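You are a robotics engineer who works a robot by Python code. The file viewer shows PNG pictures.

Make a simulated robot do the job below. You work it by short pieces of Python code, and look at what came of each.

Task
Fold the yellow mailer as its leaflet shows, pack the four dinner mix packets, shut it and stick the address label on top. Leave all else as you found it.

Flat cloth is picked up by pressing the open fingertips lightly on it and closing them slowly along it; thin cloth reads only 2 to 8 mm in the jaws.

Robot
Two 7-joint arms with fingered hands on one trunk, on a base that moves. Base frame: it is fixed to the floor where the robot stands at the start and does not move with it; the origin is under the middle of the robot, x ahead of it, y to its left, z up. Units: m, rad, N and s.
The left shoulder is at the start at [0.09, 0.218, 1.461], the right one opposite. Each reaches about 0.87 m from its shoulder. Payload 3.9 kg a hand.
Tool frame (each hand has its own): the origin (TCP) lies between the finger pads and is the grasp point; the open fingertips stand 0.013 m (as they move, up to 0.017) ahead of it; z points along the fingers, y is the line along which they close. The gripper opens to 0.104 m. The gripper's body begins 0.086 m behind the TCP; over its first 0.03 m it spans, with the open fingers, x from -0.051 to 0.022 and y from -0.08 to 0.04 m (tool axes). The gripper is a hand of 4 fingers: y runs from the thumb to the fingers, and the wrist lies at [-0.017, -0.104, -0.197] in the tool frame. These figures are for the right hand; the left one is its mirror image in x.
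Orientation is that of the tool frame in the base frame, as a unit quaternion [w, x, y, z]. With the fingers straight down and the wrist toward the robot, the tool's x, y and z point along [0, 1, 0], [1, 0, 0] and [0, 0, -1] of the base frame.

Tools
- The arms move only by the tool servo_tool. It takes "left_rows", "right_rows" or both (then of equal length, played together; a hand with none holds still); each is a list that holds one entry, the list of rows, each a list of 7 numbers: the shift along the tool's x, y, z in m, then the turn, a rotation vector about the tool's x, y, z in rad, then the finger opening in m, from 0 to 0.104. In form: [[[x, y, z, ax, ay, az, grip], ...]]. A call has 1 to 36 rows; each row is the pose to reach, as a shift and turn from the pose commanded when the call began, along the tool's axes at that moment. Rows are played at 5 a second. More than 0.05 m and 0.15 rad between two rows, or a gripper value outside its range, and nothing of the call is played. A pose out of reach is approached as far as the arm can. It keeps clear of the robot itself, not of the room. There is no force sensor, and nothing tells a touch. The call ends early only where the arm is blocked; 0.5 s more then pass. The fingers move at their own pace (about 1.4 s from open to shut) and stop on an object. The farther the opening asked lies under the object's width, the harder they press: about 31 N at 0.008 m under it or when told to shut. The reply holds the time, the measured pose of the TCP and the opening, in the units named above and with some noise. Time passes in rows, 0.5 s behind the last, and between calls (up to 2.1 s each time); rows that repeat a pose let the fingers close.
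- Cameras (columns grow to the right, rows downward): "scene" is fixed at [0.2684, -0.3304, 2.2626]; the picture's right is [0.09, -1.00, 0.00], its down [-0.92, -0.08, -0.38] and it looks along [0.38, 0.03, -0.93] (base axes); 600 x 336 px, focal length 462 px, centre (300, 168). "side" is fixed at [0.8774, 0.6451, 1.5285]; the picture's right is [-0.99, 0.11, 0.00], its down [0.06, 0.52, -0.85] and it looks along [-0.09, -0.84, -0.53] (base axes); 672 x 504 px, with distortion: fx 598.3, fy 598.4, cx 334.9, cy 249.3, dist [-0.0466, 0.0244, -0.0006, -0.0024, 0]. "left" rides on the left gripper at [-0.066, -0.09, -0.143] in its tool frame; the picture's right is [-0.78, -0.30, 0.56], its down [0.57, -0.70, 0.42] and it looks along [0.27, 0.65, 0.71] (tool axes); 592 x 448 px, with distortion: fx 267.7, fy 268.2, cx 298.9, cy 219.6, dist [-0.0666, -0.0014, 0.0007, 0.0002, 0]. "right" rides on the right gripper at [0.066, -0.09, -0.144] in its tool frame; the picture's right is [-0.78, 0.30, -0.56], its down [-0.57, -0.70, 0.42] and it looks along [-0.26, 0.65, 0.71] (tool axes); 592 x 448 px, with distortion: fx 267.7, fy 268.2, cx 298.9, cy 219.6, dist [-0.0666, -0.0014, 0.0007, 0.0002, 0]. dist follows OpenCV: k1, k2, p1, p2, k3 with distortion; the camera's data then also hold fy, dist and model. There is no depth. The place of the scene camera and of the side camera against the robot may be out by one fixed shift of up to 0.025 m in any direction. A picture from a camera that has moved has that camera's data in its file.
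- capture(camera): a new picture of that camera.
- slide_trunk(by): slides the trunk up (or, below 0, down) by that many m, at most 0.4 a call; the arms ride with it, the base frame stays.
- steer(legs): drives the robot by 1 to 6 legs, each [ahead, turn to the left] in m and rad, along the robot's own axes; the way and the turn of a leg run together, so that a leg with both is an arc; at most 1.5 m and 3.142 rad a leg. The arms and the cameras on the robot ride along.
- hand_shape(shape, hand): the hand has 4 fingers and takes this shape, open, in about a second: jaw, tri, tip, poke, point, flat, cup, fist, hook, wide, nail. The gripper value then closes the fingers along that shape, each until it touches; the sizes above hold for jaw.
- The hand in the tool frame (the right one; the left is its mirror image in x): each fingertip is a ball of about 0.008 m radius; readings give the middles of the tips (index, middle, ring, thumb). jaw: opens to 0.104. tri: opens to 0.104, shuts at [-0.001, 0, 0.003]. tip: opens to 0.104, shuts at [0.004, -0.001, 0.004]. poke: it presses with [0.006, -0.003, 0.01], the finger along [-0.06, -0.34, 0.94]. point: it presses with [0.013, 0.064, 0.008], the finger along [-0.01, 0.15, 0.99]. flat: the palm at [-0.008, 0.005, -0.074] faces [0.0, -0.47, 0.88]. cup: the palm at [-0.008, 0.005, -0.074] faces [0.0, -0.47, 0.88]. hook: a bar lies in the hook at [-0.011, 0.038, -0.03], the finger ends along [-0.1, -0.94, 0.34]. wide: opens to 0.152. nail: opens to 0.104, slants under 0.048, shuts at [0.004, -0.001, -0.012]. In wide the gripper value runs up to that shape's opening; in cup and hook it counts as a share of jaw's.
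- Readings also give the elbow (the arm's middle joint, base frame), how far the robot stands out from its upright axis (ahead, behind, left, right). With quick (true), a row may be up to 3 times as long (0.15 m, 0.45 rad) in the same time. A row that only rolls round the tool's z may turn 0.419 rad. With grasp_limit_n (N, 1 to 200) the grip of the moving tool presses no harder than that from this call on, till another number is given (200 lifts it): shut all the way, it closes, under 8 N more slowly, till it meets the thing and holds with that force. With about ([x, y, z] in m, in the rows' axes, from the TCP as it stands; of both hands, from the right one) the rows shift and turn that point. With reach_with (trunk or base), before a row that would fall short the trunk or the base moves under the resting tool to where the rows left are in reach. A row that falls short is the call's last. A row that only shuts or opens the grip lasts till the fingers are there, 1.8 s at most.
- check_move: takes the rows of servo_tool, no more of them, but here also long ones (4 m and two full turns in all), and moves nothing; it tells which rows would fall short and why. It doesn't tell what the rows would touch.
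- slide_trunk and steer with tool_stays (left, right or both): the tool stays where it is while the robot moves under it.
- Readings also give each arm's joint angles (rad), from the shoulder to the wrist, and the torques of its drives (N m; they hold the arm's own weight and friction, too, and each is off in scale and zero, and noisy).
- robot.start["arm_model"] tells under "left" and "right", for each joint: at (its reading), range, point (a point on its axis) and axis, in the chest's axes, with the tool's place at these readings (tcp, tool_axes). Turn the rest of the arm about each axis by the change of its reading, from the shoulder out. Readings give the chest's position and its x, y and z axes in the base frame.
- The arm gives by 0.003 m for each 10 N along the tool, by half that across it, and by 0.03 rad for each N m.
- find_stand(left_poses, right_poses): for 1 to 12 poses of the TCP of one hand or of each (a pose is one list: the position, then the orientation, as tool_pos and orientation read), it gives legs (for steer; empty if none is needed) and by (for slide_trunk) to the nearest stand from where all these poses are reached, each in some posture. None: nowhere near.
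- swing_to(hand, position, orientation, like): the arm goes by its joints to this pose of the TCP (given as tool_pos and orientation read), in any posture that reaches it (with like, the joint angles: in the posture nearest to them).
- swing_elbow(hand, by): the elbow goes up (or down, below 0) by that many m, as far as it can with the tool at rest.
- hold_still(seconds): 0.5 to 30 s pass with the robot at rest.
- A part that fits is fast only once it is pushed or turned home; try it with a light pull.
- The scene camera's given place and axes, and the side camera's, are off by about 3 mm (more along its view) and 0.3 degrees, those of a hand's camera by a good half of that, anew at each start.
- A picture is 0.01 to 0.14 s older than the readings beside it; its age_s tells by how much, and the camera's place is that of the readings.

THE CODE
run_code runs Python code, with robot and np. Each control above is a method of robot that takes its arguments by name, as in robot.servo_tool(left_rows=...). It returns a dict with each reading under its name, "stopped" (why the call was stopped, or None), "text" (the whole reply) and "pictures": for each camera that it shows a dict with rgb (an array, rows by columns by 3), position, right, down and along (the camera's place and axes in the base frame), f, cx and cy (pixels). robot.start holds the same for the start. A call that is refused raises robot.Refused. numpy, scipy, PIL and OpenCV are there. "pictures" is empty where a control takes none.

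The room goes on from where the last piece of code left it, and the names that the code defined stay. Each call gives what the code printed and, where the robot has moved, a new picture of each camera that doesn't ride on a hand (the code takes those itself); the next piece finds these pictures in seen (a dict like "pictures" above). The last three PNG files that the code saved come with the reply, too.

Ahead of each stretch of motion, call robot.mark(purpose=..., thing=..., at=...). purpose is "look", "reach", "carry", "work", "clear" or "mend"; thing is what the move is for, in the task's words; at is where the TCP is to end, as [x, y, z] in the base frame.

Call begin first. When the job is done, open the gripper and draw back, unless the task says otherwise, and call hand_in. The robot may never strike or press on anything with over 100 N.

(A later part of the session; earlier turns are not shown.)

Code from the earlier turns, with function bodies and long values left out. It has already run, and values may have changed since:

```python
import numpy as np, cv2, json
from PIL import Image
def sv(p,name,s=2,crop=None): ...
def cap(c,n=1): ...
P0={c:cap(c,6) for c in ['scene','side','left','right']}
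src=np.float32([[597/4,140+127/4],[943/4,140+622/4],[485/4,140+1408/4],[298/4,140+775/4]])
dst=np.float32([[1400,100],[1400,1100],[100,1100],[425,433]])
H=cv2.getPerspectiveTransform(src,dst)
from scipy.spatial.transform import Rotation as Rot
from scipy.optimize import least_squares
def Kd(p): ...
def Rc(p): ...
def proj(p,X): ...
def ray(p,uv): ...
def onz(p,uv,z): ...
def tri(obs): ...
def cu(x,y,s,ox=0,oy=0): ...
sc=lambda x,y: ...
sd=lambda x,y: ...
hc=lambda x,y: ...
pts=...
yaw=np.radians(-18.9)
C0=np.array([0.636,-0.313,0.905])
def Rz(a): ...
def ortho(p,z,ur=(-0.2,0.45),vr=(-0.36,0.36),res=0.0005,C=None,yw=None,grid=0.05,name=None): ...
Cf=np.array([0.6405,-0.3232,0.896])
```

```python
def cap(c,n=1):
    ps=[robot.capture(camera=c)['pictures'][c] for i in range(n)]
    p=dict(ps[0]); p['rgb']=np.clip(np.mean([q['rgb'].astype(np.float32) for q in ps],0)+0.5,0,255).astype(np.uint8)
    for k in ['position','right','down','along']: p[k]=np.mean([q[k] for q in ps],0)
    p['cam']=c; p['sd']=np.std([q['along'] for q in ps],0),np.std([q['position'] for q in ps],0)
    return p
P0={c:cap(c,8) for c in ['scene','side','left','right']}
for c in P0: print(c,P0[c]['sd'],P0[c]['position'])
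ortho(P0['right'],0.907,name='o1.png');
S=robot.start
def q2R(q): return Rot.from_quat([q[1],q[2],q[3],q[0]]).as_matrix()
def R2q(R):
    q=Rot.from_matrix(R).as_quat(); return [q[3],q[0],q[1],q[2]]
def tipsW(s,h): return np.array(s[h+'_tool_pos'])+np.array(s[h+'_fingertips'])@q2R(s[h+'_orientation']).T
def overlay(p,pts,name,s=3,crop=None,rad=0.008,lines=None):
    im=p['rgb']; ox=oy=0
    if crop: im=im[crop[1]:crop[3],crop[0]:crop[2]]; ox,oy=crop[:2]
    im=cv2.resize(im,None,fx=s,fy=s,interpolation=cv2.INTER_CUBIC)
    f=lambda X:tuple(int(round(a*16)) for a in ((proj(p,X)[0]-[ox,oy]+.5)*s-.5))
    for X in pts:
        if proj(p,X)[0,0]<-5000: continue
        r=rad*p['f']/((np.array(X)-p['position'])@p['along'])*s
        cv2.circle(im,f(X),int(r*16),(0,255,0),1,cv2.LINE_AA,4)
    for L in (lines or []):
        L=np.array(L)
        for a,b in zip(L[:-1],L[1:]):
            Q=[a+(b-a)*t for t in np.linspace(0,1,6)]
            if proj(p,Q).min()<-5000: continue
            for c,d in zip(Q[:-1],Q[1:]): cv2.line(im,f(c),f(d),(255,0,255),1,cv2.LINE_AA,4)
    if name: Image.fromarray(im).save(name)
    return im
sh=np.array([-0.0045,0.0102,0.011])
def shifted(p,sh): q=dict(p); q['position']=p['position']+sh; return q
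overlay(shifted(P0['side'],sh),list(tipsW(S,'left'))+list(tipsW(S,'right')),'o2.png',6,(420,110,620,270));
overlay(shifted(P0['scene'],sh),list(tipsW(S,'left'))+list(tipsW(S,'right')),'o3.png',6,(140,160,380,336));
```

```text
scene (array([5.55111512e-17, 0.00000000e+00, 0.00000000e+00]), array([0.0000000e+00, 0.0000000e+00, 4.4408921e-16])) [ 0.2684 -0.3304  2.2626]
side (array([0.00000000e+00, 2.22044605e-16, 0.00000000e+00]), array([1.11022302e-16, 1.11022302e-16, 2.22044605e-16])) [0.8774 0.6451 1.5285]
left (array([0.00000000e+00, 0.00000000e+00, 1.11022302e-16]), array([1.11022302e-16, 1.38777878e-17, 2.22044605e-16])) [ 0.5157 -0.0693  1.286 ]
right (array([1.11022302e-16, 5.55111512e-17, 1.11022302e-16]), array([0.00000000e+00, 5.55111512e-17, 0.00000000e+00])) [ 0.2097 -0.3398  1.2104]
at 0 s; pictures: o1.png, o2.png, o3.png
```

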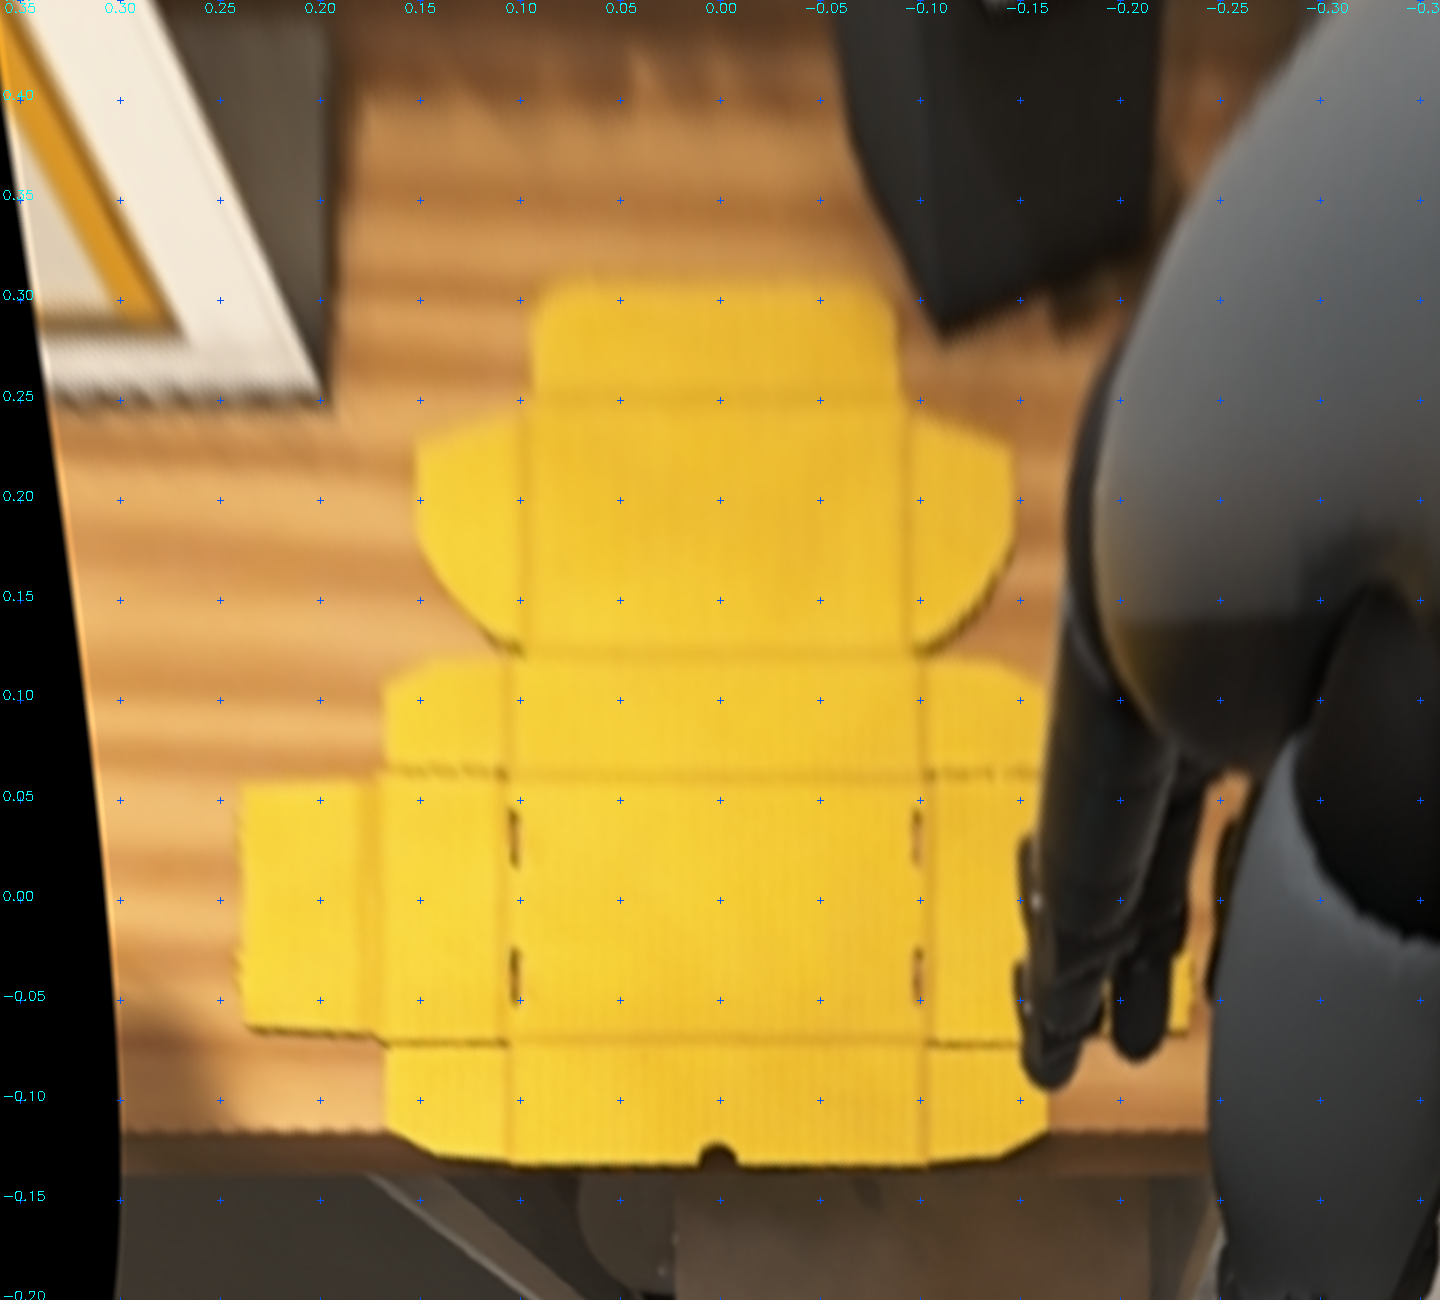

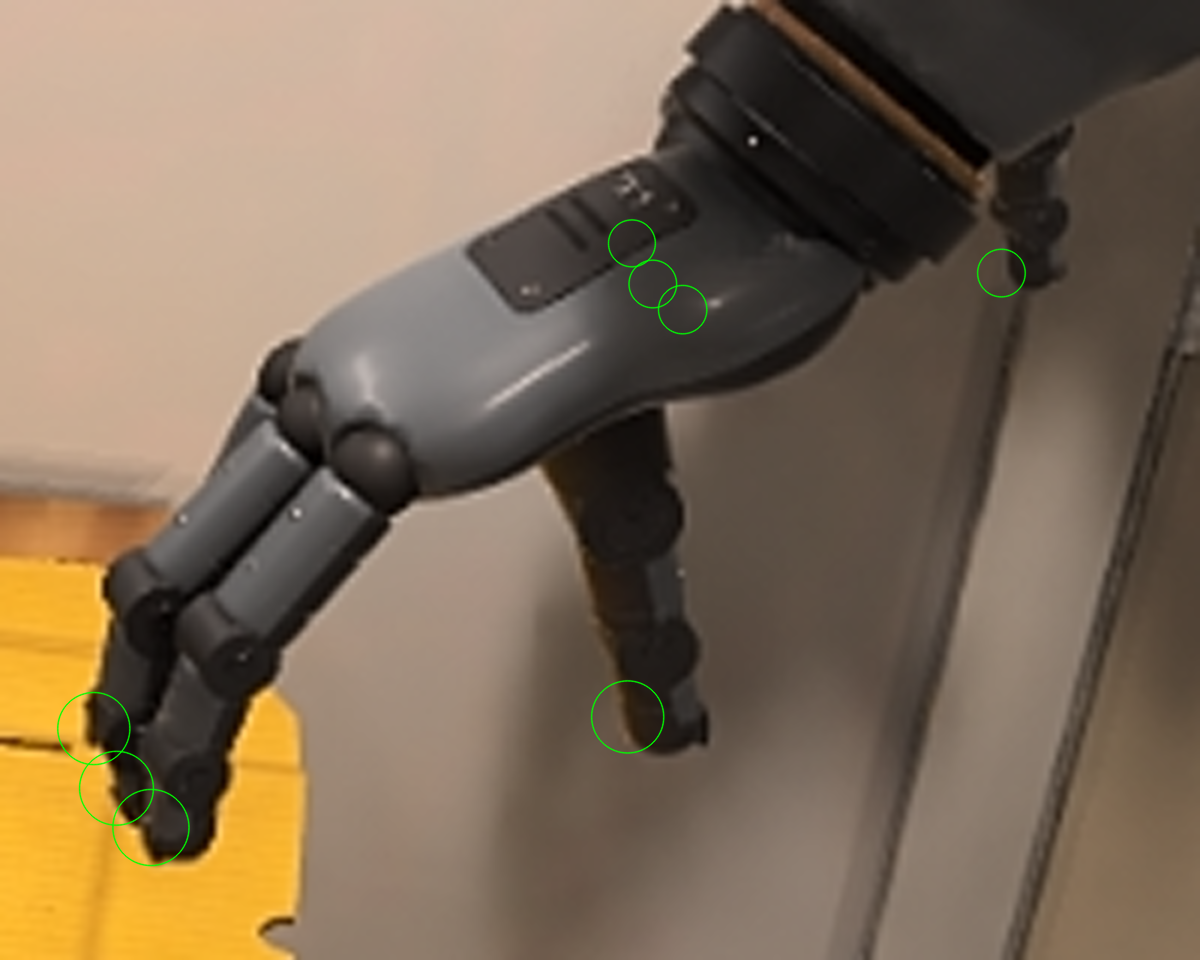

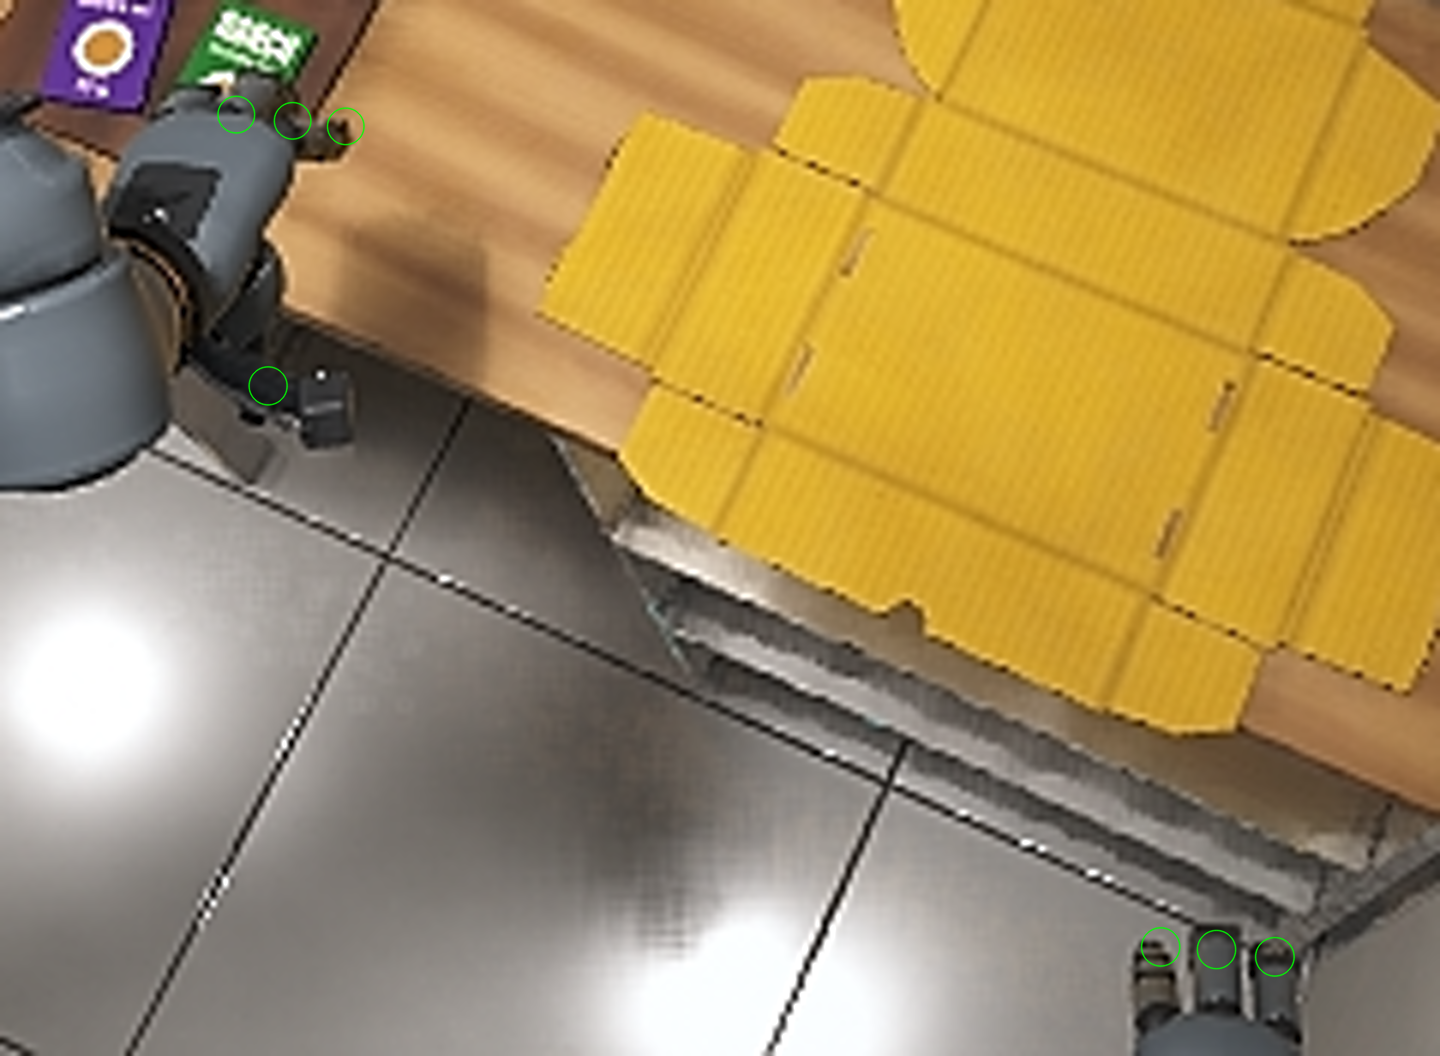

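```python
def o2px(c,x,y,C,z,ur=(-0.2,0.45),vr=(-0.36,0.36),res=0.0005):
    X=Rz(yaw)@np.array([ur[1]-y*res,vr[1]-x*res,0])+np.array([C[0],C[1],z]); return proj(P0[c],X)[0]
raw={'slotLb':[(514,831),(514,829),(520,824),(514,838)],'slotLf':[(515,972),(514,970),(519,962),(515,977)],
'slotRb':[(923,831),(926,829),None,(917,837)],'slotRf':[(923,973),(924,970),None,(918,977)],
'notch':[(718,1139),(717,1139),None,(718,1145)],'inLb':[(244,779),(238,779),(250,772),(241,785)],
'inLf':[(243,1023),(237,1020),(249,1013),(245,1027)],'wingL':[(417,438),(418,433),(426,433),(416,450)],
'wingR':[(1023,436),(1028,432),None,(1012,448)],'lidL':[(527,641),(524,637),(530,636),(525,655)],
'tuckR':[(912,386),(918,381),(914,385),(908,400)],'inRb':[(1198,783),(1203,781),None,None],
'baseLf':[(508,1038),(504,1036),(511,1027),(509,1043)],'baseRb':[(934,765),(934,764),None,(929,775)]}
cams=['scene','side','left','right']
obs=[(k,c,o2px(c,*v,Cf if i<2 else C0,0.896 if i<2 else 0.907)) for k,vs in raw.items() for i,(c,v) in enumerate(zip(cams,vs)) if v]
TL,TR=tipsW(S,'left'),tipsW(S,'right')
fix=[('side',TL[3],cu(662,718,6,420,110),1.2),('side',TL[2],cu(180,824,6,420,110),1.2),('side',TR[3],cu(1035,266,6,420,110),1.2),
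     ('scene',TR[1],cu(1216,955,6,140,160),1.5),('scene',TL[0],cu(335,140,6,140,160),1.5),
     ('left',TL[3],hc(688,745),4),('left',TL[0],hc(590,408),4),('right',TR[3],hc(505,748),4),('right',TR[0],hc(604,410),4)]
names=list(raw)
def adj(p,d):
    q=dict(p); R=Rot.from_rotvec(d[3:]).as_matrix()
    q['position']=p['position']+d[:3]
    for k in ['right','down','along']: q[k]=R@p[k]
    return q
def unpack(x):
    sh=x[:3]; Q={}
    for i,c in enumerate(cams):
        d=x[3+6*i:9+6*i].copy()
        if i<2: d[:3]+=sh
        Q[c]=adj(P0[c],d)
    z=x[27]; X={n:np.array([x[28+2*j],x[29+2*j],z]) for j,n in enumerate(names)}
    return Q,X
def res(x):
    Q,X=unpack(x); r=[]
    for k,c,uv in obs: r+=list((proj(Q[c],X[k])[0]-uv)/0.5)
    for c,Xw,uv,s in fix: r+=list((proj(Q[c],Xw)[0]-uv)/s)
    r+=list(x[:3]/0.015)
    for i in range(4):
        d=x[3+6*i:9+6*i]; r+=list(d[:3]/(0.003 if i<2 else 0.0015))+list(d[3:]/(0.004 if i<2 else 0.004))
    return np.array(r)
x0=np.zeros(28+2*len(names)); x0[27]=0.905
for j,n in enumerate(names): x0[28+2*j:30+2*j]=onz(P0['scene'],[o[2] for o in obs if o[0]==n][0],0.896)[:2]
sol=least_squares(res,x0,x_scale=0.003); Q,X=unpack(sol.x)
cov=np.linalg.inv(sol.jac.T@sol.jac)
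print(sol.cost,len(sol.fun),'z',sol.x[27],np.sqrt(cov[27,27]),'shift',sol.x[:3]); print(sol.x[3:27].reshape(4,6).round(4)); print(np.sqrt(np.diag(cov))[28:32])
for c,Xw,uv,s in fix: print(c,(proj(Q[c],Xw)[0]-uv).round(1))
C0=np.mean([X[k] for k in ['slotLb','slotLf','slotRb','slotRf']],0)
d=X['slotLb']+X['slotLf']-X['slotRb']-X['slotRf']+X['wingL']-X['wingR']+X['inLb']-X['inRb']; yaw_new=np.arctan2(d[1],d[0])-np.pi/2
print(C0,np.degrees(yaw_new))
for n in names: print(n,(Rz(yaw_new).T@(X[n]-C0)).round(4))
```

```text
18.840176449895953 143 z 0.903776775018066 0.001391656575477688 shift [-0.0001206   0.00277603  0.00780302]
[[ 0.0003  0.0013  0.0002  0.0026 -0.001  -0.0004]
 [-0.0003 -0.0012  0.0002  0.0033  0.0011  0.0011]
 [ 0.0012  0.0015  0.0008  0.0009 -0.0003  0.0022]
 [ 0.0032 -0.0018  0.0007 -0.0035 -0.0003 -0.0053]]
[0.00141206 0.00119887 0.00121302 0.00112831]
side [ 0.1 -0.7]
side [0.4 0.2]
side [-1.1 -0.1]
scene [-1.2  1.3]
scene [-0.1 -0.6]
left [-4.9 -7.1]
left [0.4 0.8]
right [ 6. -7.]
right [-0.8  1.6]
[ 0.64190084 -0.31496403  0.90377678] -18.963707005777305
slotLb [0.0349 0.1018 0.    ]
slotLf [-0.0351  0.1019  0.    ]
slotRb [ 0.0353 -0.1019  0.    ]
slotRf [-0.0352 -0.1019  0.    ]
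notch [-0.1196  0.      0.    ]
inLb [0.0604 0.2383 0.    ]
inLf [-0.0607  0.2382  0.    ]
wingL [0.2319 0.1503 0.    ]
wingR [ 0.2327 -0.1512  0.    ]
lidL [0.13   0.0969 0.    ]
tuckR [ 0.2577 -0.097   0.    ]
inRb [ 0.0593 -0.2395  0.    ]
baseLf [-0.0679  0.1058  0.    ]
baseRb [ 0.0678 -0.1075  0.    ]
at 0 s; pictures: none, as the robot has not moved
```

```python
yaw=yaw_new; ZT=0.901
O=np.array([C0[0],C0[1],ZT]); RT=Rz(yaw)
W2T=lambda X:(np.array(X,float)-O)@RT
T2W=lambda X:np.array(X,float)@RT.T+O
corr={}
for i,c in enumerate(cams):
    d=sol.x[3+6*i:9+6*i].copy()
    if i<2: d[:3]+=sol.x[:3]; corr[c]=d
    else:
        R=Rc(P0[c]); corr[c]=np.r_[R@d[:3],R@d[3:]]   # in camera axes
def toT(p,c):
    d=corr[c]
    if c in('left','right'):
        R=Rc(p); d=np.r_[R.T@d[:3],R.T@d[3:]]
    q=adj(p,d); q['position']=W2T(q['position'])
    for k in ['right','down','along']: q[k]=q[k]@RT
    q['cam']=c; return q
def capT(c,n=1): return toT(cap(c,n),c)
PT={c:toT(P0[c],c) for c in cams}
def orthoT(p,z,ur=(-0.2,0.45),vr=(-0.36,0.36),res=0.0005,grid=0.05,name=None):
    return ortho(p,z,ur,vr,res,C=np.zeros(3),yw=0.0,grid=grid,name=name)
def onplane(p,uv,ax,val):
    v=ray(p,uv); return p['position']+v*(val-p['position'][ax])/v[ax]
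for c in cams: print(c,PT[c]['position'].round(3))
print('wall floor line', [onz(PT['side'],uv,-ZT).round(3) for uv in [(445,456),(530,470)]],[onz(PT['scene'],uv,-ZT).round(3) for uv in [(360,310)]],[onz(PT['right'],hc(*uv),-ZT).round(3) for uv in [(275,778),(388,660)]])
print('shelf',[onplane(PT['scene'],uv,1,-0.305).round(3) for uv in [(492,126),(519,47),(552,53),(570,0)]])
print('back corner',tri([(PT['scene'],sc(1022,378)),(PT['side'],sd(58,72))]))
print('base corner',[onz(PT['right'],hc(*uv),z-ZT).round(3) for uv in [(0,603),(70,645),(100,700),(0,865)] for z in (0.1,0.25)])
print('robot',W2T([0,0,0]))
for n,a,b in [('lab_bl',sc(822,378),sd(113,101)),('lab_br',sc(894,377),sd(105,57)),('lab_fl',sc(831,479),sd(270,89)),('lab_fr',sc(907,479),sd(257,46)),
   ('gravy',sc(180,410),sd(231,945)),('taco',sc(253,440),sd(291,786)),('onion',sc(142,504),sd(508,959)),('board_br',sc(320,401),sd(176,711)),('board_bl',sc(181,350),sd(35,1018))]:
    X,e=tri([(PT['scene'],a),(PT['side'],b)]); print(n,X.round(4),e)
sv(P0['side'],'o1.png',2);sv(P0['scene'],'o2.png',2.4)
orthoT(PT['side'],0.018,(-0.15,0.25),(0.35,0.75),0.0004,name='o3.png');
```

```text
scene [-0.349 -0.132  1.37 ]
side [-0.09   0.986  0.635]
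left [-0.199  0.193  0.386]
right [-0.397 -0.165  0.31 ]
wall floor line [array([-0.156, -0.294, -0.901]), array([-0.416, -0.297, -0.901])] [array([-0.051, -0.303, -0.901])] [array([-0.361, -0.298, -0.901]), array([-0.087, -0.284, -0.901])]
shelf [array([ 0.183, -0.305,  0.564]), array([ 0.375, -0.305,  0.58 ]), array([ 0.185, -0.305,  0.797]), array([ 0.28 , -0.305,  0.811])]
back corner (array([ 0.50383526, -0.29982395, -0.00550132]), [array([-0.1,  0.4]), array([-0.5, -0.3])])
base corner [array([-0.494,  0.191, -0.801]), array([-0.481,  0.143, -0.651]), array([-0.455,  0.078, -0.801]), array([-0.447,  0.045, -0.651]), array([-0.469, -0.017, -0.801]), array([-0.459, -0.037, -0.651]), array([-0.705, -0.113, -0.801]), array([-0.664, -0.12 , -0.651])]
robot [-0.70941502  0.08927125 -0.901     ]
lab_bl [ 0.37   -0.0982  0.0761] [array([-0. ,  0.1]), array([-0.2, -0.1])]
lab_br [ 0.4018 -0.1667  0.0766] [array([ 0., -0.]), array([0., 0.])]
lab_fl [ 0.267  -0.1458  0.0741] [array([ 0. , -0.1]), array([0.2, 0.1])]
lab_fr [ 0.2982 -0.2166  0.074 ] [array([ 0. , -0.1]), array([0.2, 0.1])]
gravy [0.0866 0.5289 0.0156] [array([ 0. , -0.1]), array([0.2, 0.1])]
taco [0.0868 0.439  0.0153] [array([-0.,  0.]), array([-0., -0.])]
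onion [-0.0263  0.5103  0.0156] [array([-0.,  0.]), array([-0., -0.])]
board_br [0.1584 0.3976 0.0072] [array([-0.2,  0.5]), array([-1.2, -0.5])]
board_bl [0.1567 0.5718 0.0026] [array([ 0.1, -0.2]), array([0.6, 0.2])]
at 0 s; pictures: o1.png, o2.png, o3.png
```

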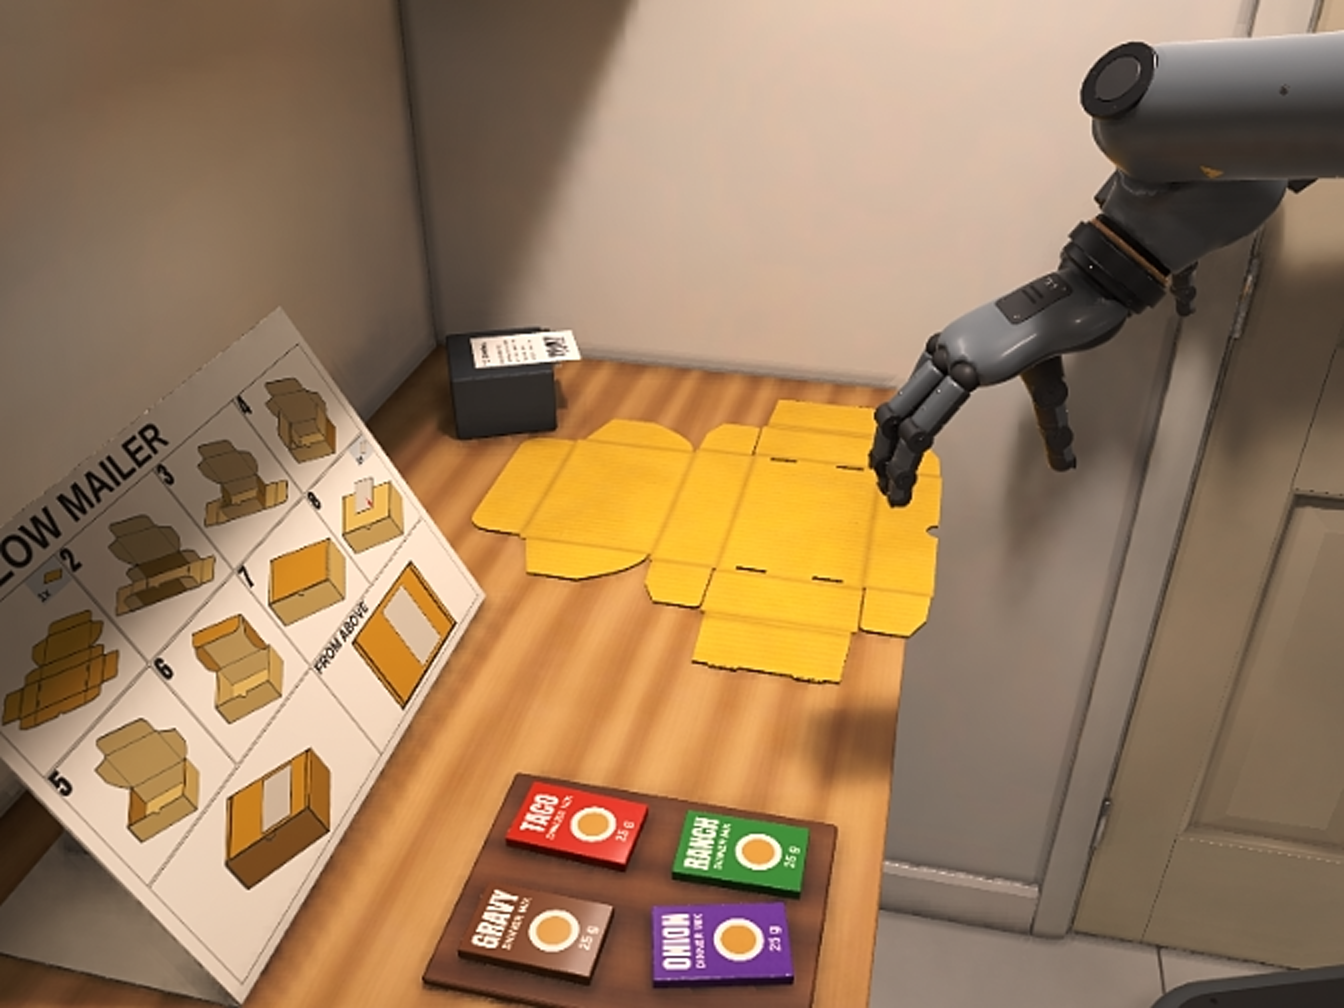

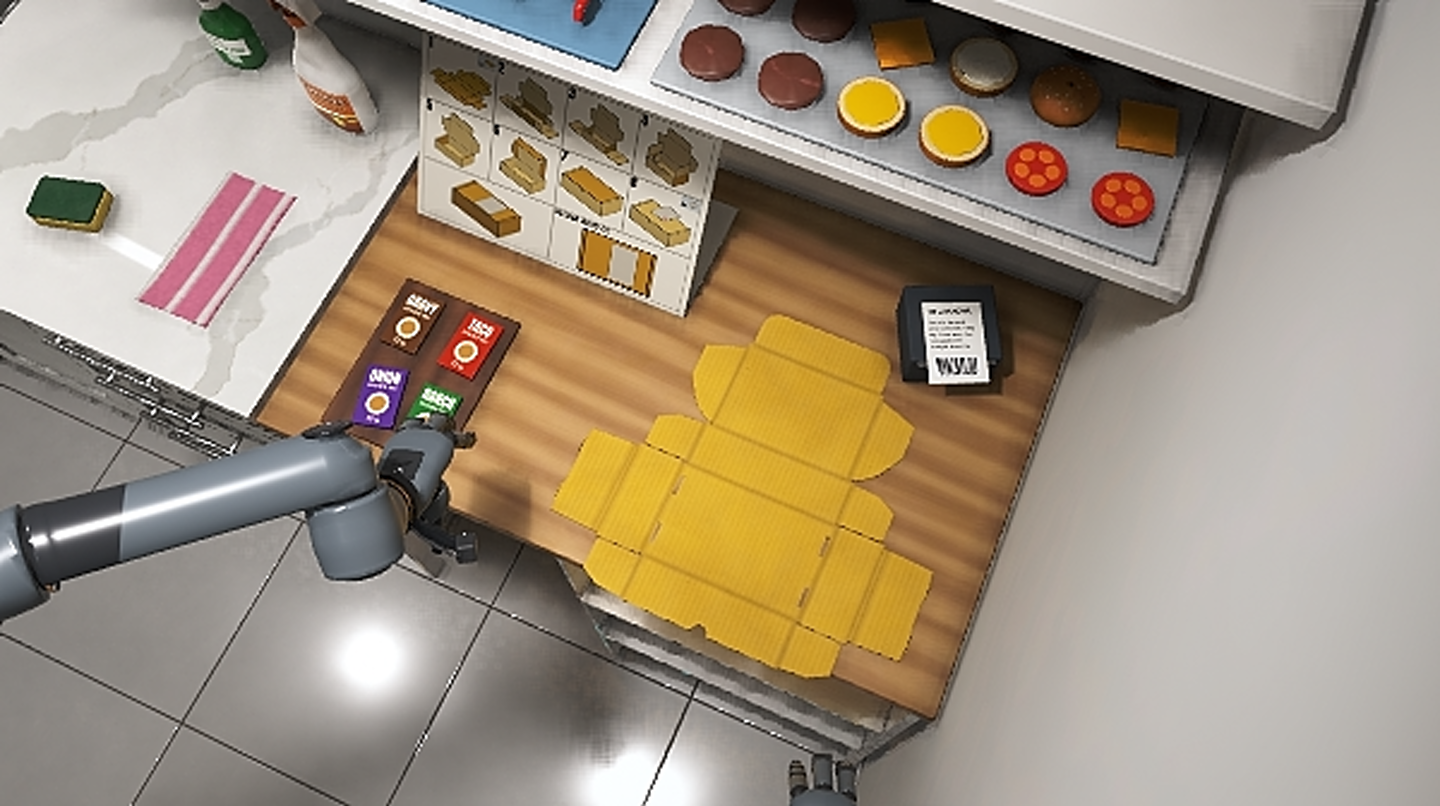

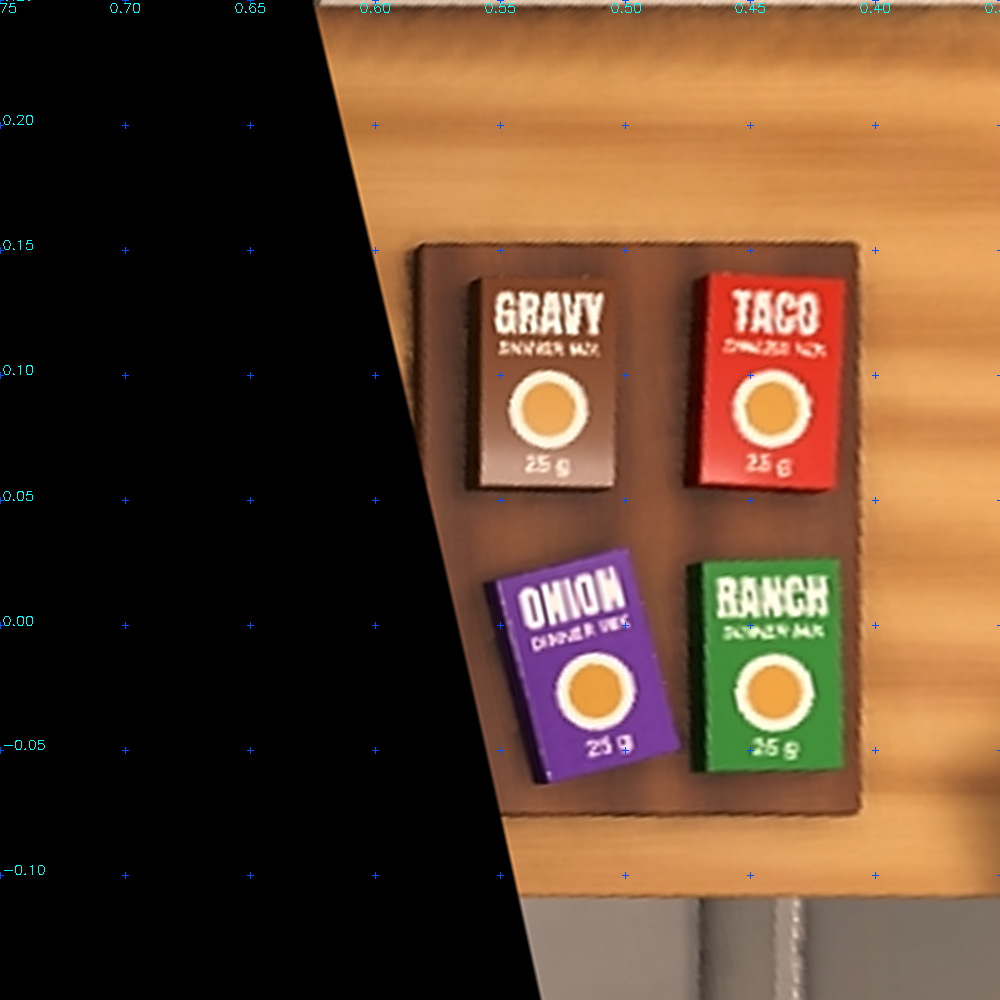

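```python
AM=robot.start['arm_model']
def rodr(a,t):
    K=np.array([[0,-a[2],a[1]],[a[2],0,-a[0]],[-a[1],a[0],0]]); return np.eye(3)+np.sin(t)*K+(1-np.cos(t))*K@K
MOD={}
for h in('left','right'):
    m=AM[h]; ax=np.array(m['axis']); ax/=np.linalg.norm(ax,axis=1)[:,None]
    R0=np.array(m['tool_axes']).T; u,s,v=np.linalg.svd(R0)
    MOD[h]=dict(at=np.array(m['at']),rg=np.array(m['range']),pt=np.array(m['point']),ax=ax,tcp=np.array(m['tcp']),R=u@v)
def fk(h,q):
    m=MOD[h]; R=np.eye(3); t=np.zeros(3); P=[];A=[]
    for i in range(7):
        p=R@m['pt'][i]+t; a=R@m['ax'][i]; P.append(p);A.append(a)
        Ri=rodr(a,q[i]-m['at'][i]); R=Ri@R; t=Ri@(t-p)+p
    return R@m['tcp']+t,R@m['R'],np.array(P),np.array(A)
def jac(h,q):
    p,R,P,A=fk(h,q); return p,R,P,np.vstack([np.cross(A,p-P).T,A.T])
def ik(h,p,R,q0,it=60,qpref=None,kp=0.0):
    q=np.array(q0,float); rg=MOD[h]['rg']
    for i in range(it):
        pc,Rc_,P,J=jac(h,q); e=np.r_[p-pc,0.3*Rot.from_matrix(R@Rc_.T).as_rotvec()]; J=J.copy(); J[3:]*=0.3
        if np.linalg.norm(e)<1e-4 and (qpref is None or i>8): break
        W=np.ones(7)
        for k in range(3):
            Jw=J*W; Jp=(W[:,None]*Jw.T)@np.linalg.inv(Jw@Jw.T+1e-4*np.eye(6)); dq=Jp@e
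            if qpref is not None and i<8: dq+=(np.diag(W)-Jp@Jw)@(kp*(qpref-q))
            bad=((q+dq<rg[:,0]+0.03)&(dq<0))|((q+dq>rg[:,1]-0.03)&(dq>0))
            if not (bad&(W>0)).any(): break
            W[bad]=0
        n=np.abs(dq).max(); q=np.clip(q+dq*min(1,0.3/max(n,1e-9)),rg[:,0]+0.03,rg[:,1]-0.03)
    return q,np.linalg.norm(e)
for h in('left','right'):
    p,R,P,A=fk(h,MOD[h]['at']); print(h,np.linalg.norm(np.diff(P,axis=0),axis=1).round(3), ((P-p)@R).round(3))
r=robot.check_move(right_rows=[[[0.1,0.1,0,0,0,0,0.1],[0.3,0.15,0.1,0,0,0,0.1]]]); print(r)
```

```text
left [0.069 0.087 0.205 0.113 0.24  0.055] [[ 0.157 -0.536 -0.3  ]
 [ 0.221 -0.516 -0.318]
 [ 0.255 -0.436 -0.319]
 [ 0.309 -0.239 -0.315]
 [ 0.23  -0.163 -0.289]
 [ 0.017 -0.104 -0.196]
 [ 0.017 -0.071 -0.153]]
right [0.07  0.087 0.205 0.113 0.24  0.055] [[ 0.253 -0.23  -0.376]
 [ 0.185 -0.245 -0.382]
 [ 0.166 -0.307 -0.325]
 [ 0.107 -0.432 -0.174]
 [ 0.076 -0.323 -0.166]
 [-0.017 -0.104 -0.197]
 [-0.017 -0.071 -0.153]]
{'stopped': None, 'text': 'every row is in reach\nright fingertips at the last pose, as now bent (base frame): [[0.509, -0.094, 0.964], [0.51, -0.117, 0.963], [0.509, -0.141, 0.967], [0.39, -0.106, 0.966]]', 'every row is in reach': '', 'right fingertips at the last pose, as now bent (base frame)': [[0.509, -0.094, 0.964], [0.51, -0.117, 0.963], [0.509, -0.141, 0.967], [0.39, -0.106, 0.966]], 'pictures': {}}
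at 0 s; pictures: scene, side
```

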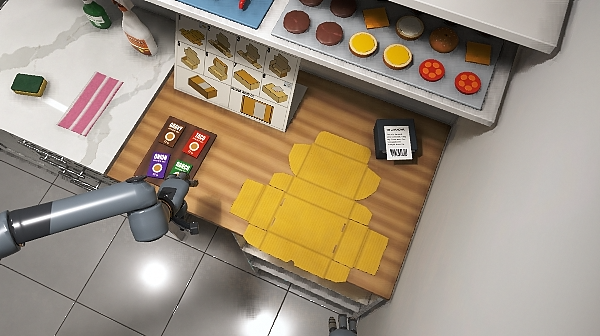

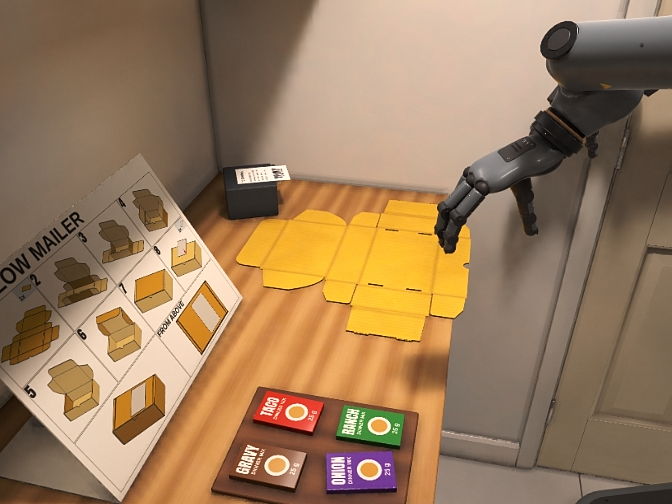

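```python
R0=np.array([[0,1,0],[1,0,0],[0,0,-1.]]).T
def ori(yw=0,tilt=0,roll=0):
    return Rot.from_euler('ZYX',[yw,-tilt,roll],degrees=True).as_matrix()@R0
def ang(R):
    a=Rot.from_matrix(R@R0.T).as_euler('ZYX',degrees=True); return np.array([a[0],-a[1],a[2]]).round(1)
def interp(a,b,t):
    return a[0]+(b[0]-a[0])*t, Rot.from_rotvec(Rot.from_matrix(b[1]@a[1].T).as_rotvec()*t).as_matrix()@a[1]
def follow(h,q,poses,chest,n=8):
    cp,cR=chest; out=[]
    p,R,_,_=fk(h,q); cur=(cR@p+cp,cR@R)
    for ps in poses:
        ps=(np.array(ps[0],float),ps[1]); emax=0; ymin=9
        for t in np.linspace(0,1,n+1)[1:]:
            p,R=interp(cur,ps,t); q,e=ik(h,cR.T@(p-cp),cR.T@R,q,30); emax=max(emax,e)
            P=fk(h,q)[2]@cR.T+cp; ymin=min(ymin,P[2:,1].min())
        cur=ps; rg=MOD[h]['rg']; out.append(dict(q=q.copy(),e=emax,P=P,ymin=ymin,marg=np.minimum(q-rg[:,0],rg[:,1]-q)))
    return out
def show(out):
    for o in out: print('  q',o['q'].round(2),'err %.3f'%o['e'],'elb',o['P'][3].round(2),'wr',o['P'][5].round(2),'ymin %.2f'%o['ymin'],'marg %.2f j%d'%(o['marg'].min(),o['marg'].argmin()+1))
RP=[((0.02,-0.03,0.014),ori(50,10)),((-0.066,-0.03,0.035),ori(0,0)),((-0.09,0.05,0.13),ori(0,-20)),((0,0,0.13),ori(90,30)),((0,0,0.03),ori(90,0)),((0,-0.1,0.03),ori(70,40)),((0.28,-0.18,0.08),ori(0,60))]
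LP=[((-0.2,0.04,0.0),ori(0,20)),((-0.12,0.04,0.07),ori(0,0)),((0.05,0.31,0.02),ori(-60,10)),((0.1,0.28,0.05),ori(-100,0)),((0,0.2,0.13),ori(-90,30)),((0,0.2,0.03),ori(-90,0)),((0.09,0.53,0.02),ori(-90,0))]
for cx,cz in[(-0.48,0.54),(-0.48,0.42),(-0.52,0.42)]:
    ch=(np.array([cx,0.17,cz]),np.eye(3)); print(cx,cz)
    show(follow('right',MOD['right']['at'],RP,ch)); print(); show(follow('left',MOD['left']['at'],LP,ch))
```

```text
-0.48 0.54
  q [-0.05  0.45 -0.27  1.66  1.   -0.86 -0.84] err 0.000 elb [-0.4  -0.17  0.28] wr [-0.06 -0.15  0.19] ymin -0.24 marg 0.85 j4
  q [-0.47 -0.12 -0.25  1.96 -0.22 -0.89  0.06] err 0.000 elb [-0.51 -0.01  0.27] wr [-0.17 -0.05  0.23] ymin -0.16 marg 0.28 j2
  q [-0.29 -0.3  -0.4   2.06 -0.42 -1.59  0.11] err 0.000 elb [-0.46  0.04  0.27] wr [-0.12  0.03  0.35] ymin -0.04 marg 0.10 j2
  q [ 0.18  0.19  0.2   1.56  1.35 -1.78 -1.45] err 0.000 elb [-0.33 -0.11  0.27] wr [ 0.02 -0.19  0.25] ymin -0.19 marg 0.23 j6
  q [ 0.16  0.21 -0.13  1.53  0.86 -1.54 -1.39] err 0.000 elb [-0.33 -0.11  0.26] wr [ 0.02 -0.1   0.23] ymin -0.18 marg 0.47 j6
  q [ 0.19  0.29  0.41  1.06  1.52 -1.62 -1.81] err 0.000 elb [-0.33 -0.14  0.28] wr [-0.05 -0.3   0.11] ymin -0.30 marg 0.38 j6
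  q [ 0.74  0.18  1.39  0.41  1.56 -0.87 -2.51] err 0.015 elb [-0.2  -0.11  0.34] wr [ 0.05 -0.19  0.1 ] ymin -0.30 marg 0.37 j4

  q [ 1.14 -0.34 -2.17  1.34 -2.77  1.67 -0.7 ] err 0.000 elb [-0.2   0.24  0.39] wr [-0.37  0.06  0.15] ymin 0.06 marg 0.06 j2
  q [ 1.41  0.05 -1.86  1.55 -2.45  1.32 -1.01] err 0.000 elb [-0.12  0.31  0.48] wr [-0.22  0.06  0.27] ymin 0.06 marg 0.41 j5
  q [ 1.36  0.7  -2.34  1.2  -2.15 -0.45 -2.47] err 0.005 elb [-0.13  0.5   0.51] wr [-0.    0.44  0.2 ] ymin 0.10 marg 0.23 j3
  q [ 1.45  0.28 -2.53  0.68 -2.74 -0.95 -2.05] err 0.000 elb [-0.11  0.38  0.49] wr [0.13 0.38 0.25] ymin 0.35 marg 0.03 j3
  q [ 1.5   0.7  -2.27  1.34 -2.39 -0.85 -2.48] err 0.000 elb [-0.12  0.49  0.55] wr [0.02 0.39 0.25] ymin 0.34 marg 0.30 j3
  q [ 1.61  0.3  -2.49  1.23 -2.45 -0.46 -2.19] err 0.000 elb [-0.1   0.37  0.54] wr [0.02 0.3  0.23] ymin 0.27 marg 0.08 j3
  q [ 1.06  0.52 -2.47  0.17 -2.78 -1.29 -2.18] err 0.011 elb [-0.15  0.48  0.41] wr [0.1  0.63 0.22] ymin 0.31 marg 0.09 j5
-0.48 0.42
  q [-0.07  0.53 -0.18  2.    0.95 -1.08 -0.59] err 0.000 elb [-0.4  -0.19  0.17] wr [-0.06 -0.15  0.19] ymin -0.24 marg 0.51 j4
  q [-0.4   0.15 -0.37  2.3  -0.17 -1.26  0.28] err 0.000 elb [-0.5  -0.08  0.15] wr [-0.17 -0.05  0.23] ymin -0.19 marg 0.21 j4
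  q [-0.06 -0.02 -0.5   2.32 -0.2  -1.97  0.37] err 0.018 elb [-0.4  -0.03  0.13] wr [-0.13  0.03  0.34] ymin -0.08 marg 0.04 j6
  q [ 0.23  0.17  0.29  1.85  1.42 -1.93 -1.12] err 0.000 elb [-0.31 -0.11  0.15] wr [ 0.02 -0.19  0.25] ymin -0.19 marg 0.08 j6
  q [ 0.18  0.25 -0.08  1.85  0.94 -1.78 -1.15] err 0.000 elb [-0.33 -0.12  0.15] wr [ 0.02 -0.1   0.23] ymin -0.18 marg 0.23 j6
  q [ 0.08  0.2   0.51  1.58  1.51 -1.73 -1.43] err 0.000 elb [-0.36 -0.12  0.14] wr [-0.05 -0.3   0.11] ymin -0.30 marg 0.27 j6
  q [ 0.52 -0.08  0.8   1.23  1.44 -0.57 -1.78] err 0.000 elb [-0.24 -0.04  0.18] wr [ 0.06 -0.2   0.09] ymin -0.30 marg 0.32 j2

  q [ 1.27 -0.12 -1.85  1.76 -2.81  1.92 -0.87] err 0.000 elb [-0.15  0.28  0.31] wr [-0.37  0.06  0.15] ymin 0.06 marg 0.05 j5
  q [ 1.37  0.25 -1.52  1.83 -2.45  1.6  -1.22] err 0.000 elb [-0.11  0.36  0.37] wr [-0.22  0.06  0.27] ymin 0.06 marg 0.41 j6
  q [ 1.59  1.04 -2.17  1.65 -2.75 -0.21 -1.95] err 0.000 elb [-0.16  0.56  0.48] wr [-0.    0.44  0.2 ] ymin 0.10 marg 0.12 j5
  q [ 1.79  0.5  -2.48  1.11 -2.82 -0.89 -1.96] err 0.000 elb [-0.11  0.41  0.49] wr [0.13 0.38 0.25] ymin 0.35 marg 0.04 j5
  q [ 1.79  0.93 -2.25  1.65 -2.49 -0.77 -2.29] err 0.000 elb [-0.14  0.52  0.52] wr [0.02 0.39 0.25] ymin 0.34 marg 0.31 j3
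  q [ 1.93  0.49 -2.45  1.57 -2.56 -0.43 -2.02] err 0.000 elb [-0.11  0.39  0.53] wr [0.02 0.3  0.23] ymin 0.27 marg 0.12 j3
  q [ 1.46  0.8  -2.52  0.74 -2.82 -1.21 -2.17] err 0.017 elb [-0.13  0.52  0.42] wr [0.11 0.64 0.21] ymin 0.31 marg 0.04 j5
-0.52 0.42
  q [ 0.06  0.52 -0.19  1.86  0.97 -1.08 -0.61] err 0.000 elb [-0.4  -0.19  0.17] wr [-0.06 -0.15  0.19] ymin -0.24 marg 0.65 j4
  q [-0.26  0.18 -0.34  2.2  -0.11 -1.29  0.33] err 0.000 elb [-0.5  -0.09  0.14] wr [-0.17 -0.05  0.23] ymin -0.19 marg 0.31 j4
  q [ 0.08  0.03 -0.43  2.21 -0.08 -1.96  0.42] err 0.018 elb [-0.4  -0.05  0.13] wr [-0.13  0.03  0.34] ymin -0.09 marg 0.05 j6
  q [ 0.34  0.25  0.24  1.68  1.45 -1.86 -1.16] err 0.000 elb [-0.32 -0.12  0.17] wr [ 0.02 -0.19  0.25] ymin -0.19 marg 0.15 j6
  q [ 0.3   0.31 -0.11  1.69  0.99 -1.72 -1.16] err 0.000 elb [-0.33 -0.13  0.17] wr [ 0.02 -0.1   0.23] ymin -0.18 marg 0.29 j6
  q [ 0.18  0.28  0.45  1.43  1.53 -1.67 -1.45] err 0.000 elb [-0.37 -0.14  0.16] wr [-0.05 -0.3   0.11] ymin -0.30 marg 0.34 j6
  q [ 0.65  0.04  0.83  0.95  1.59 -0.55 -1.96] err 0.000 elb [-0.25 -0.06  0.2 ] wr [ 0.06 -0.2   0.09] ymin -0.30 marg 0.44 j2

  q [ 1.3  -0.05 -1.83  1.74 -2.81  1.83 -0.91] err 0.000 elb [-0.18  0.29  0.32] wr [-0.37  0.06  0.15] ymin 0.06 marg 0.05 j5
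  q [ 1.4   0.29 -1.52  1.75 -2.42  1.51 -1.29] err 0.000 elb [-0.14  0.37  0.38] wr [-0.22  0.06  0.27] ymin 0.06 marg 0.45 j5
  q [ 1.66  0.87 -2.31  1.44 -2.51 -0.36 -2.05] err 0.000 elb [-0.17  0.52  0.48] wr [-0.    0.44  0.2 ] ymin 0.10 marg 0.26 j3
  q [ 1.69  0.4  -2.49  0.82 -2.81 -1.04 -1.92] err 0.000 elb [-0.14  0.39  0.46] wr [0.13 0.38 0.25] ymin 0.35 marg 0.05 j5
  q [ 1.79  0.83 -2.29  1.47 -2.45 -0.87 -2.25] err 0.000 elb [-0.17  0.49  0.52] wr [0.02 0.39 0.25] ymin 0.34 marg 0.27 j3
  q [ 1.91  0.41 -2.49  1.4  -2.55 -0.55 -1.97] err 0.000 elb [-0.15  0.38  0.52] wr [0.02 0.3  0.23] ymin 0.27 marg 0.07 j3
  q [ 1.34  0.65 -2.49  0.38 -2.83 -1.36 -2.07] err 0.000 elb [-0.17  0.49  0.38] wr [0.11 0.63 0.22] ymin 0.31 marg 0.03 j5
at 0 s; pictures: none, as the robot has not moved
```

```python
robot.mark(purpose='reach',thing='front wall of the yellow mailer',at=T2W([-0.2,0.12,0.0]).round(3).tolist())
S=robot.hand_shape(shape='flat',hand='left'); print(S['text'])
q=np.array([0.1,0.4,-0.2,1.7,0.9,-1.1,-0.7])
for sg in ([1]*7,[1,1,-1,1,-1,1,-1]): print(fk('left',q*np.array(sg))[0].round(3),fk('right',q)[0].round(3))
a=cap('side',3); sv(a,'o1.png',5,(380,60,640,300)); sv(cap('left',2),'o2.png',1.5);  sv(cap('scene',2),'o3.png',6,(100,140,260,260))
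```

```text
clock: 0.9
left_tool_pos: [0.6063, -0.0029, 1.1431]
left_orientation: [0.0, 0.707, 0.708, 0.0]
left_width: 0.0001
left_shape: flat
left_fingertips: [[-0.0172, 0.0898, -0.017], [0.011, 0.1042, -0.0171], [0.0381, 0.0953, -0.0212], [-0.0479, 0.0515, -0.0453]]
left_joint angles: [1.461, 0.696, -1.503, 1.496, -2.18, 1.08, -1.819]
left_joint torques: [19.51, 3.99, 8.33, 0.24, -0.13, -0.23, 0.04]
left_elbow: [0.3682, 0.3058, 1.4587]
right_tool_pos: [0.3011, -0.4068, 1.067]
right_orientation: [0.0, 0.707, 0.707, 0.0]
right_width: 0.1036
right_shape: jaw
right_fingertips: [[0.0121, 0.059, 0.004], [-0.0112, 0.06, 0.0047], [-0.0351, 0.0588, -0.0001], [-0.0004, -0.0593, 0.001]]
right_joint angles: [-0.796, 0.314, 0.305, 2.456, 0.623, -1.091, -0.157]
right_joint torques: [-1.24, 5.57, 4.97, 6.62, -0.48, 0.76, -0.08]
right_elbow: [-0.1331, -0.2975, 1.2398]
trunk travel left (down, up): [-0.896, 0.044]
robot x, y, heading: [0.0, 0.0033, -0.002]
stands out: [0.721, 0.235, 0.38, 0.462]
chest position: [0.0003, -0.0007, 1.443]
chest axes: [[1.0, 0.0, -0.0001], [0.0, 1.0, 0.0001], [0.0001, -0.0001, 1.0]]
[ 0.545  0.191 -0.456] [ 0.545 -0.191 -0.456]
[ 0.53   0.598 -0.194] [ 0.545 -0.191 -0.456]
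at 1 s; pictures: scene, side, o1.png, o2.png, o3.png
```

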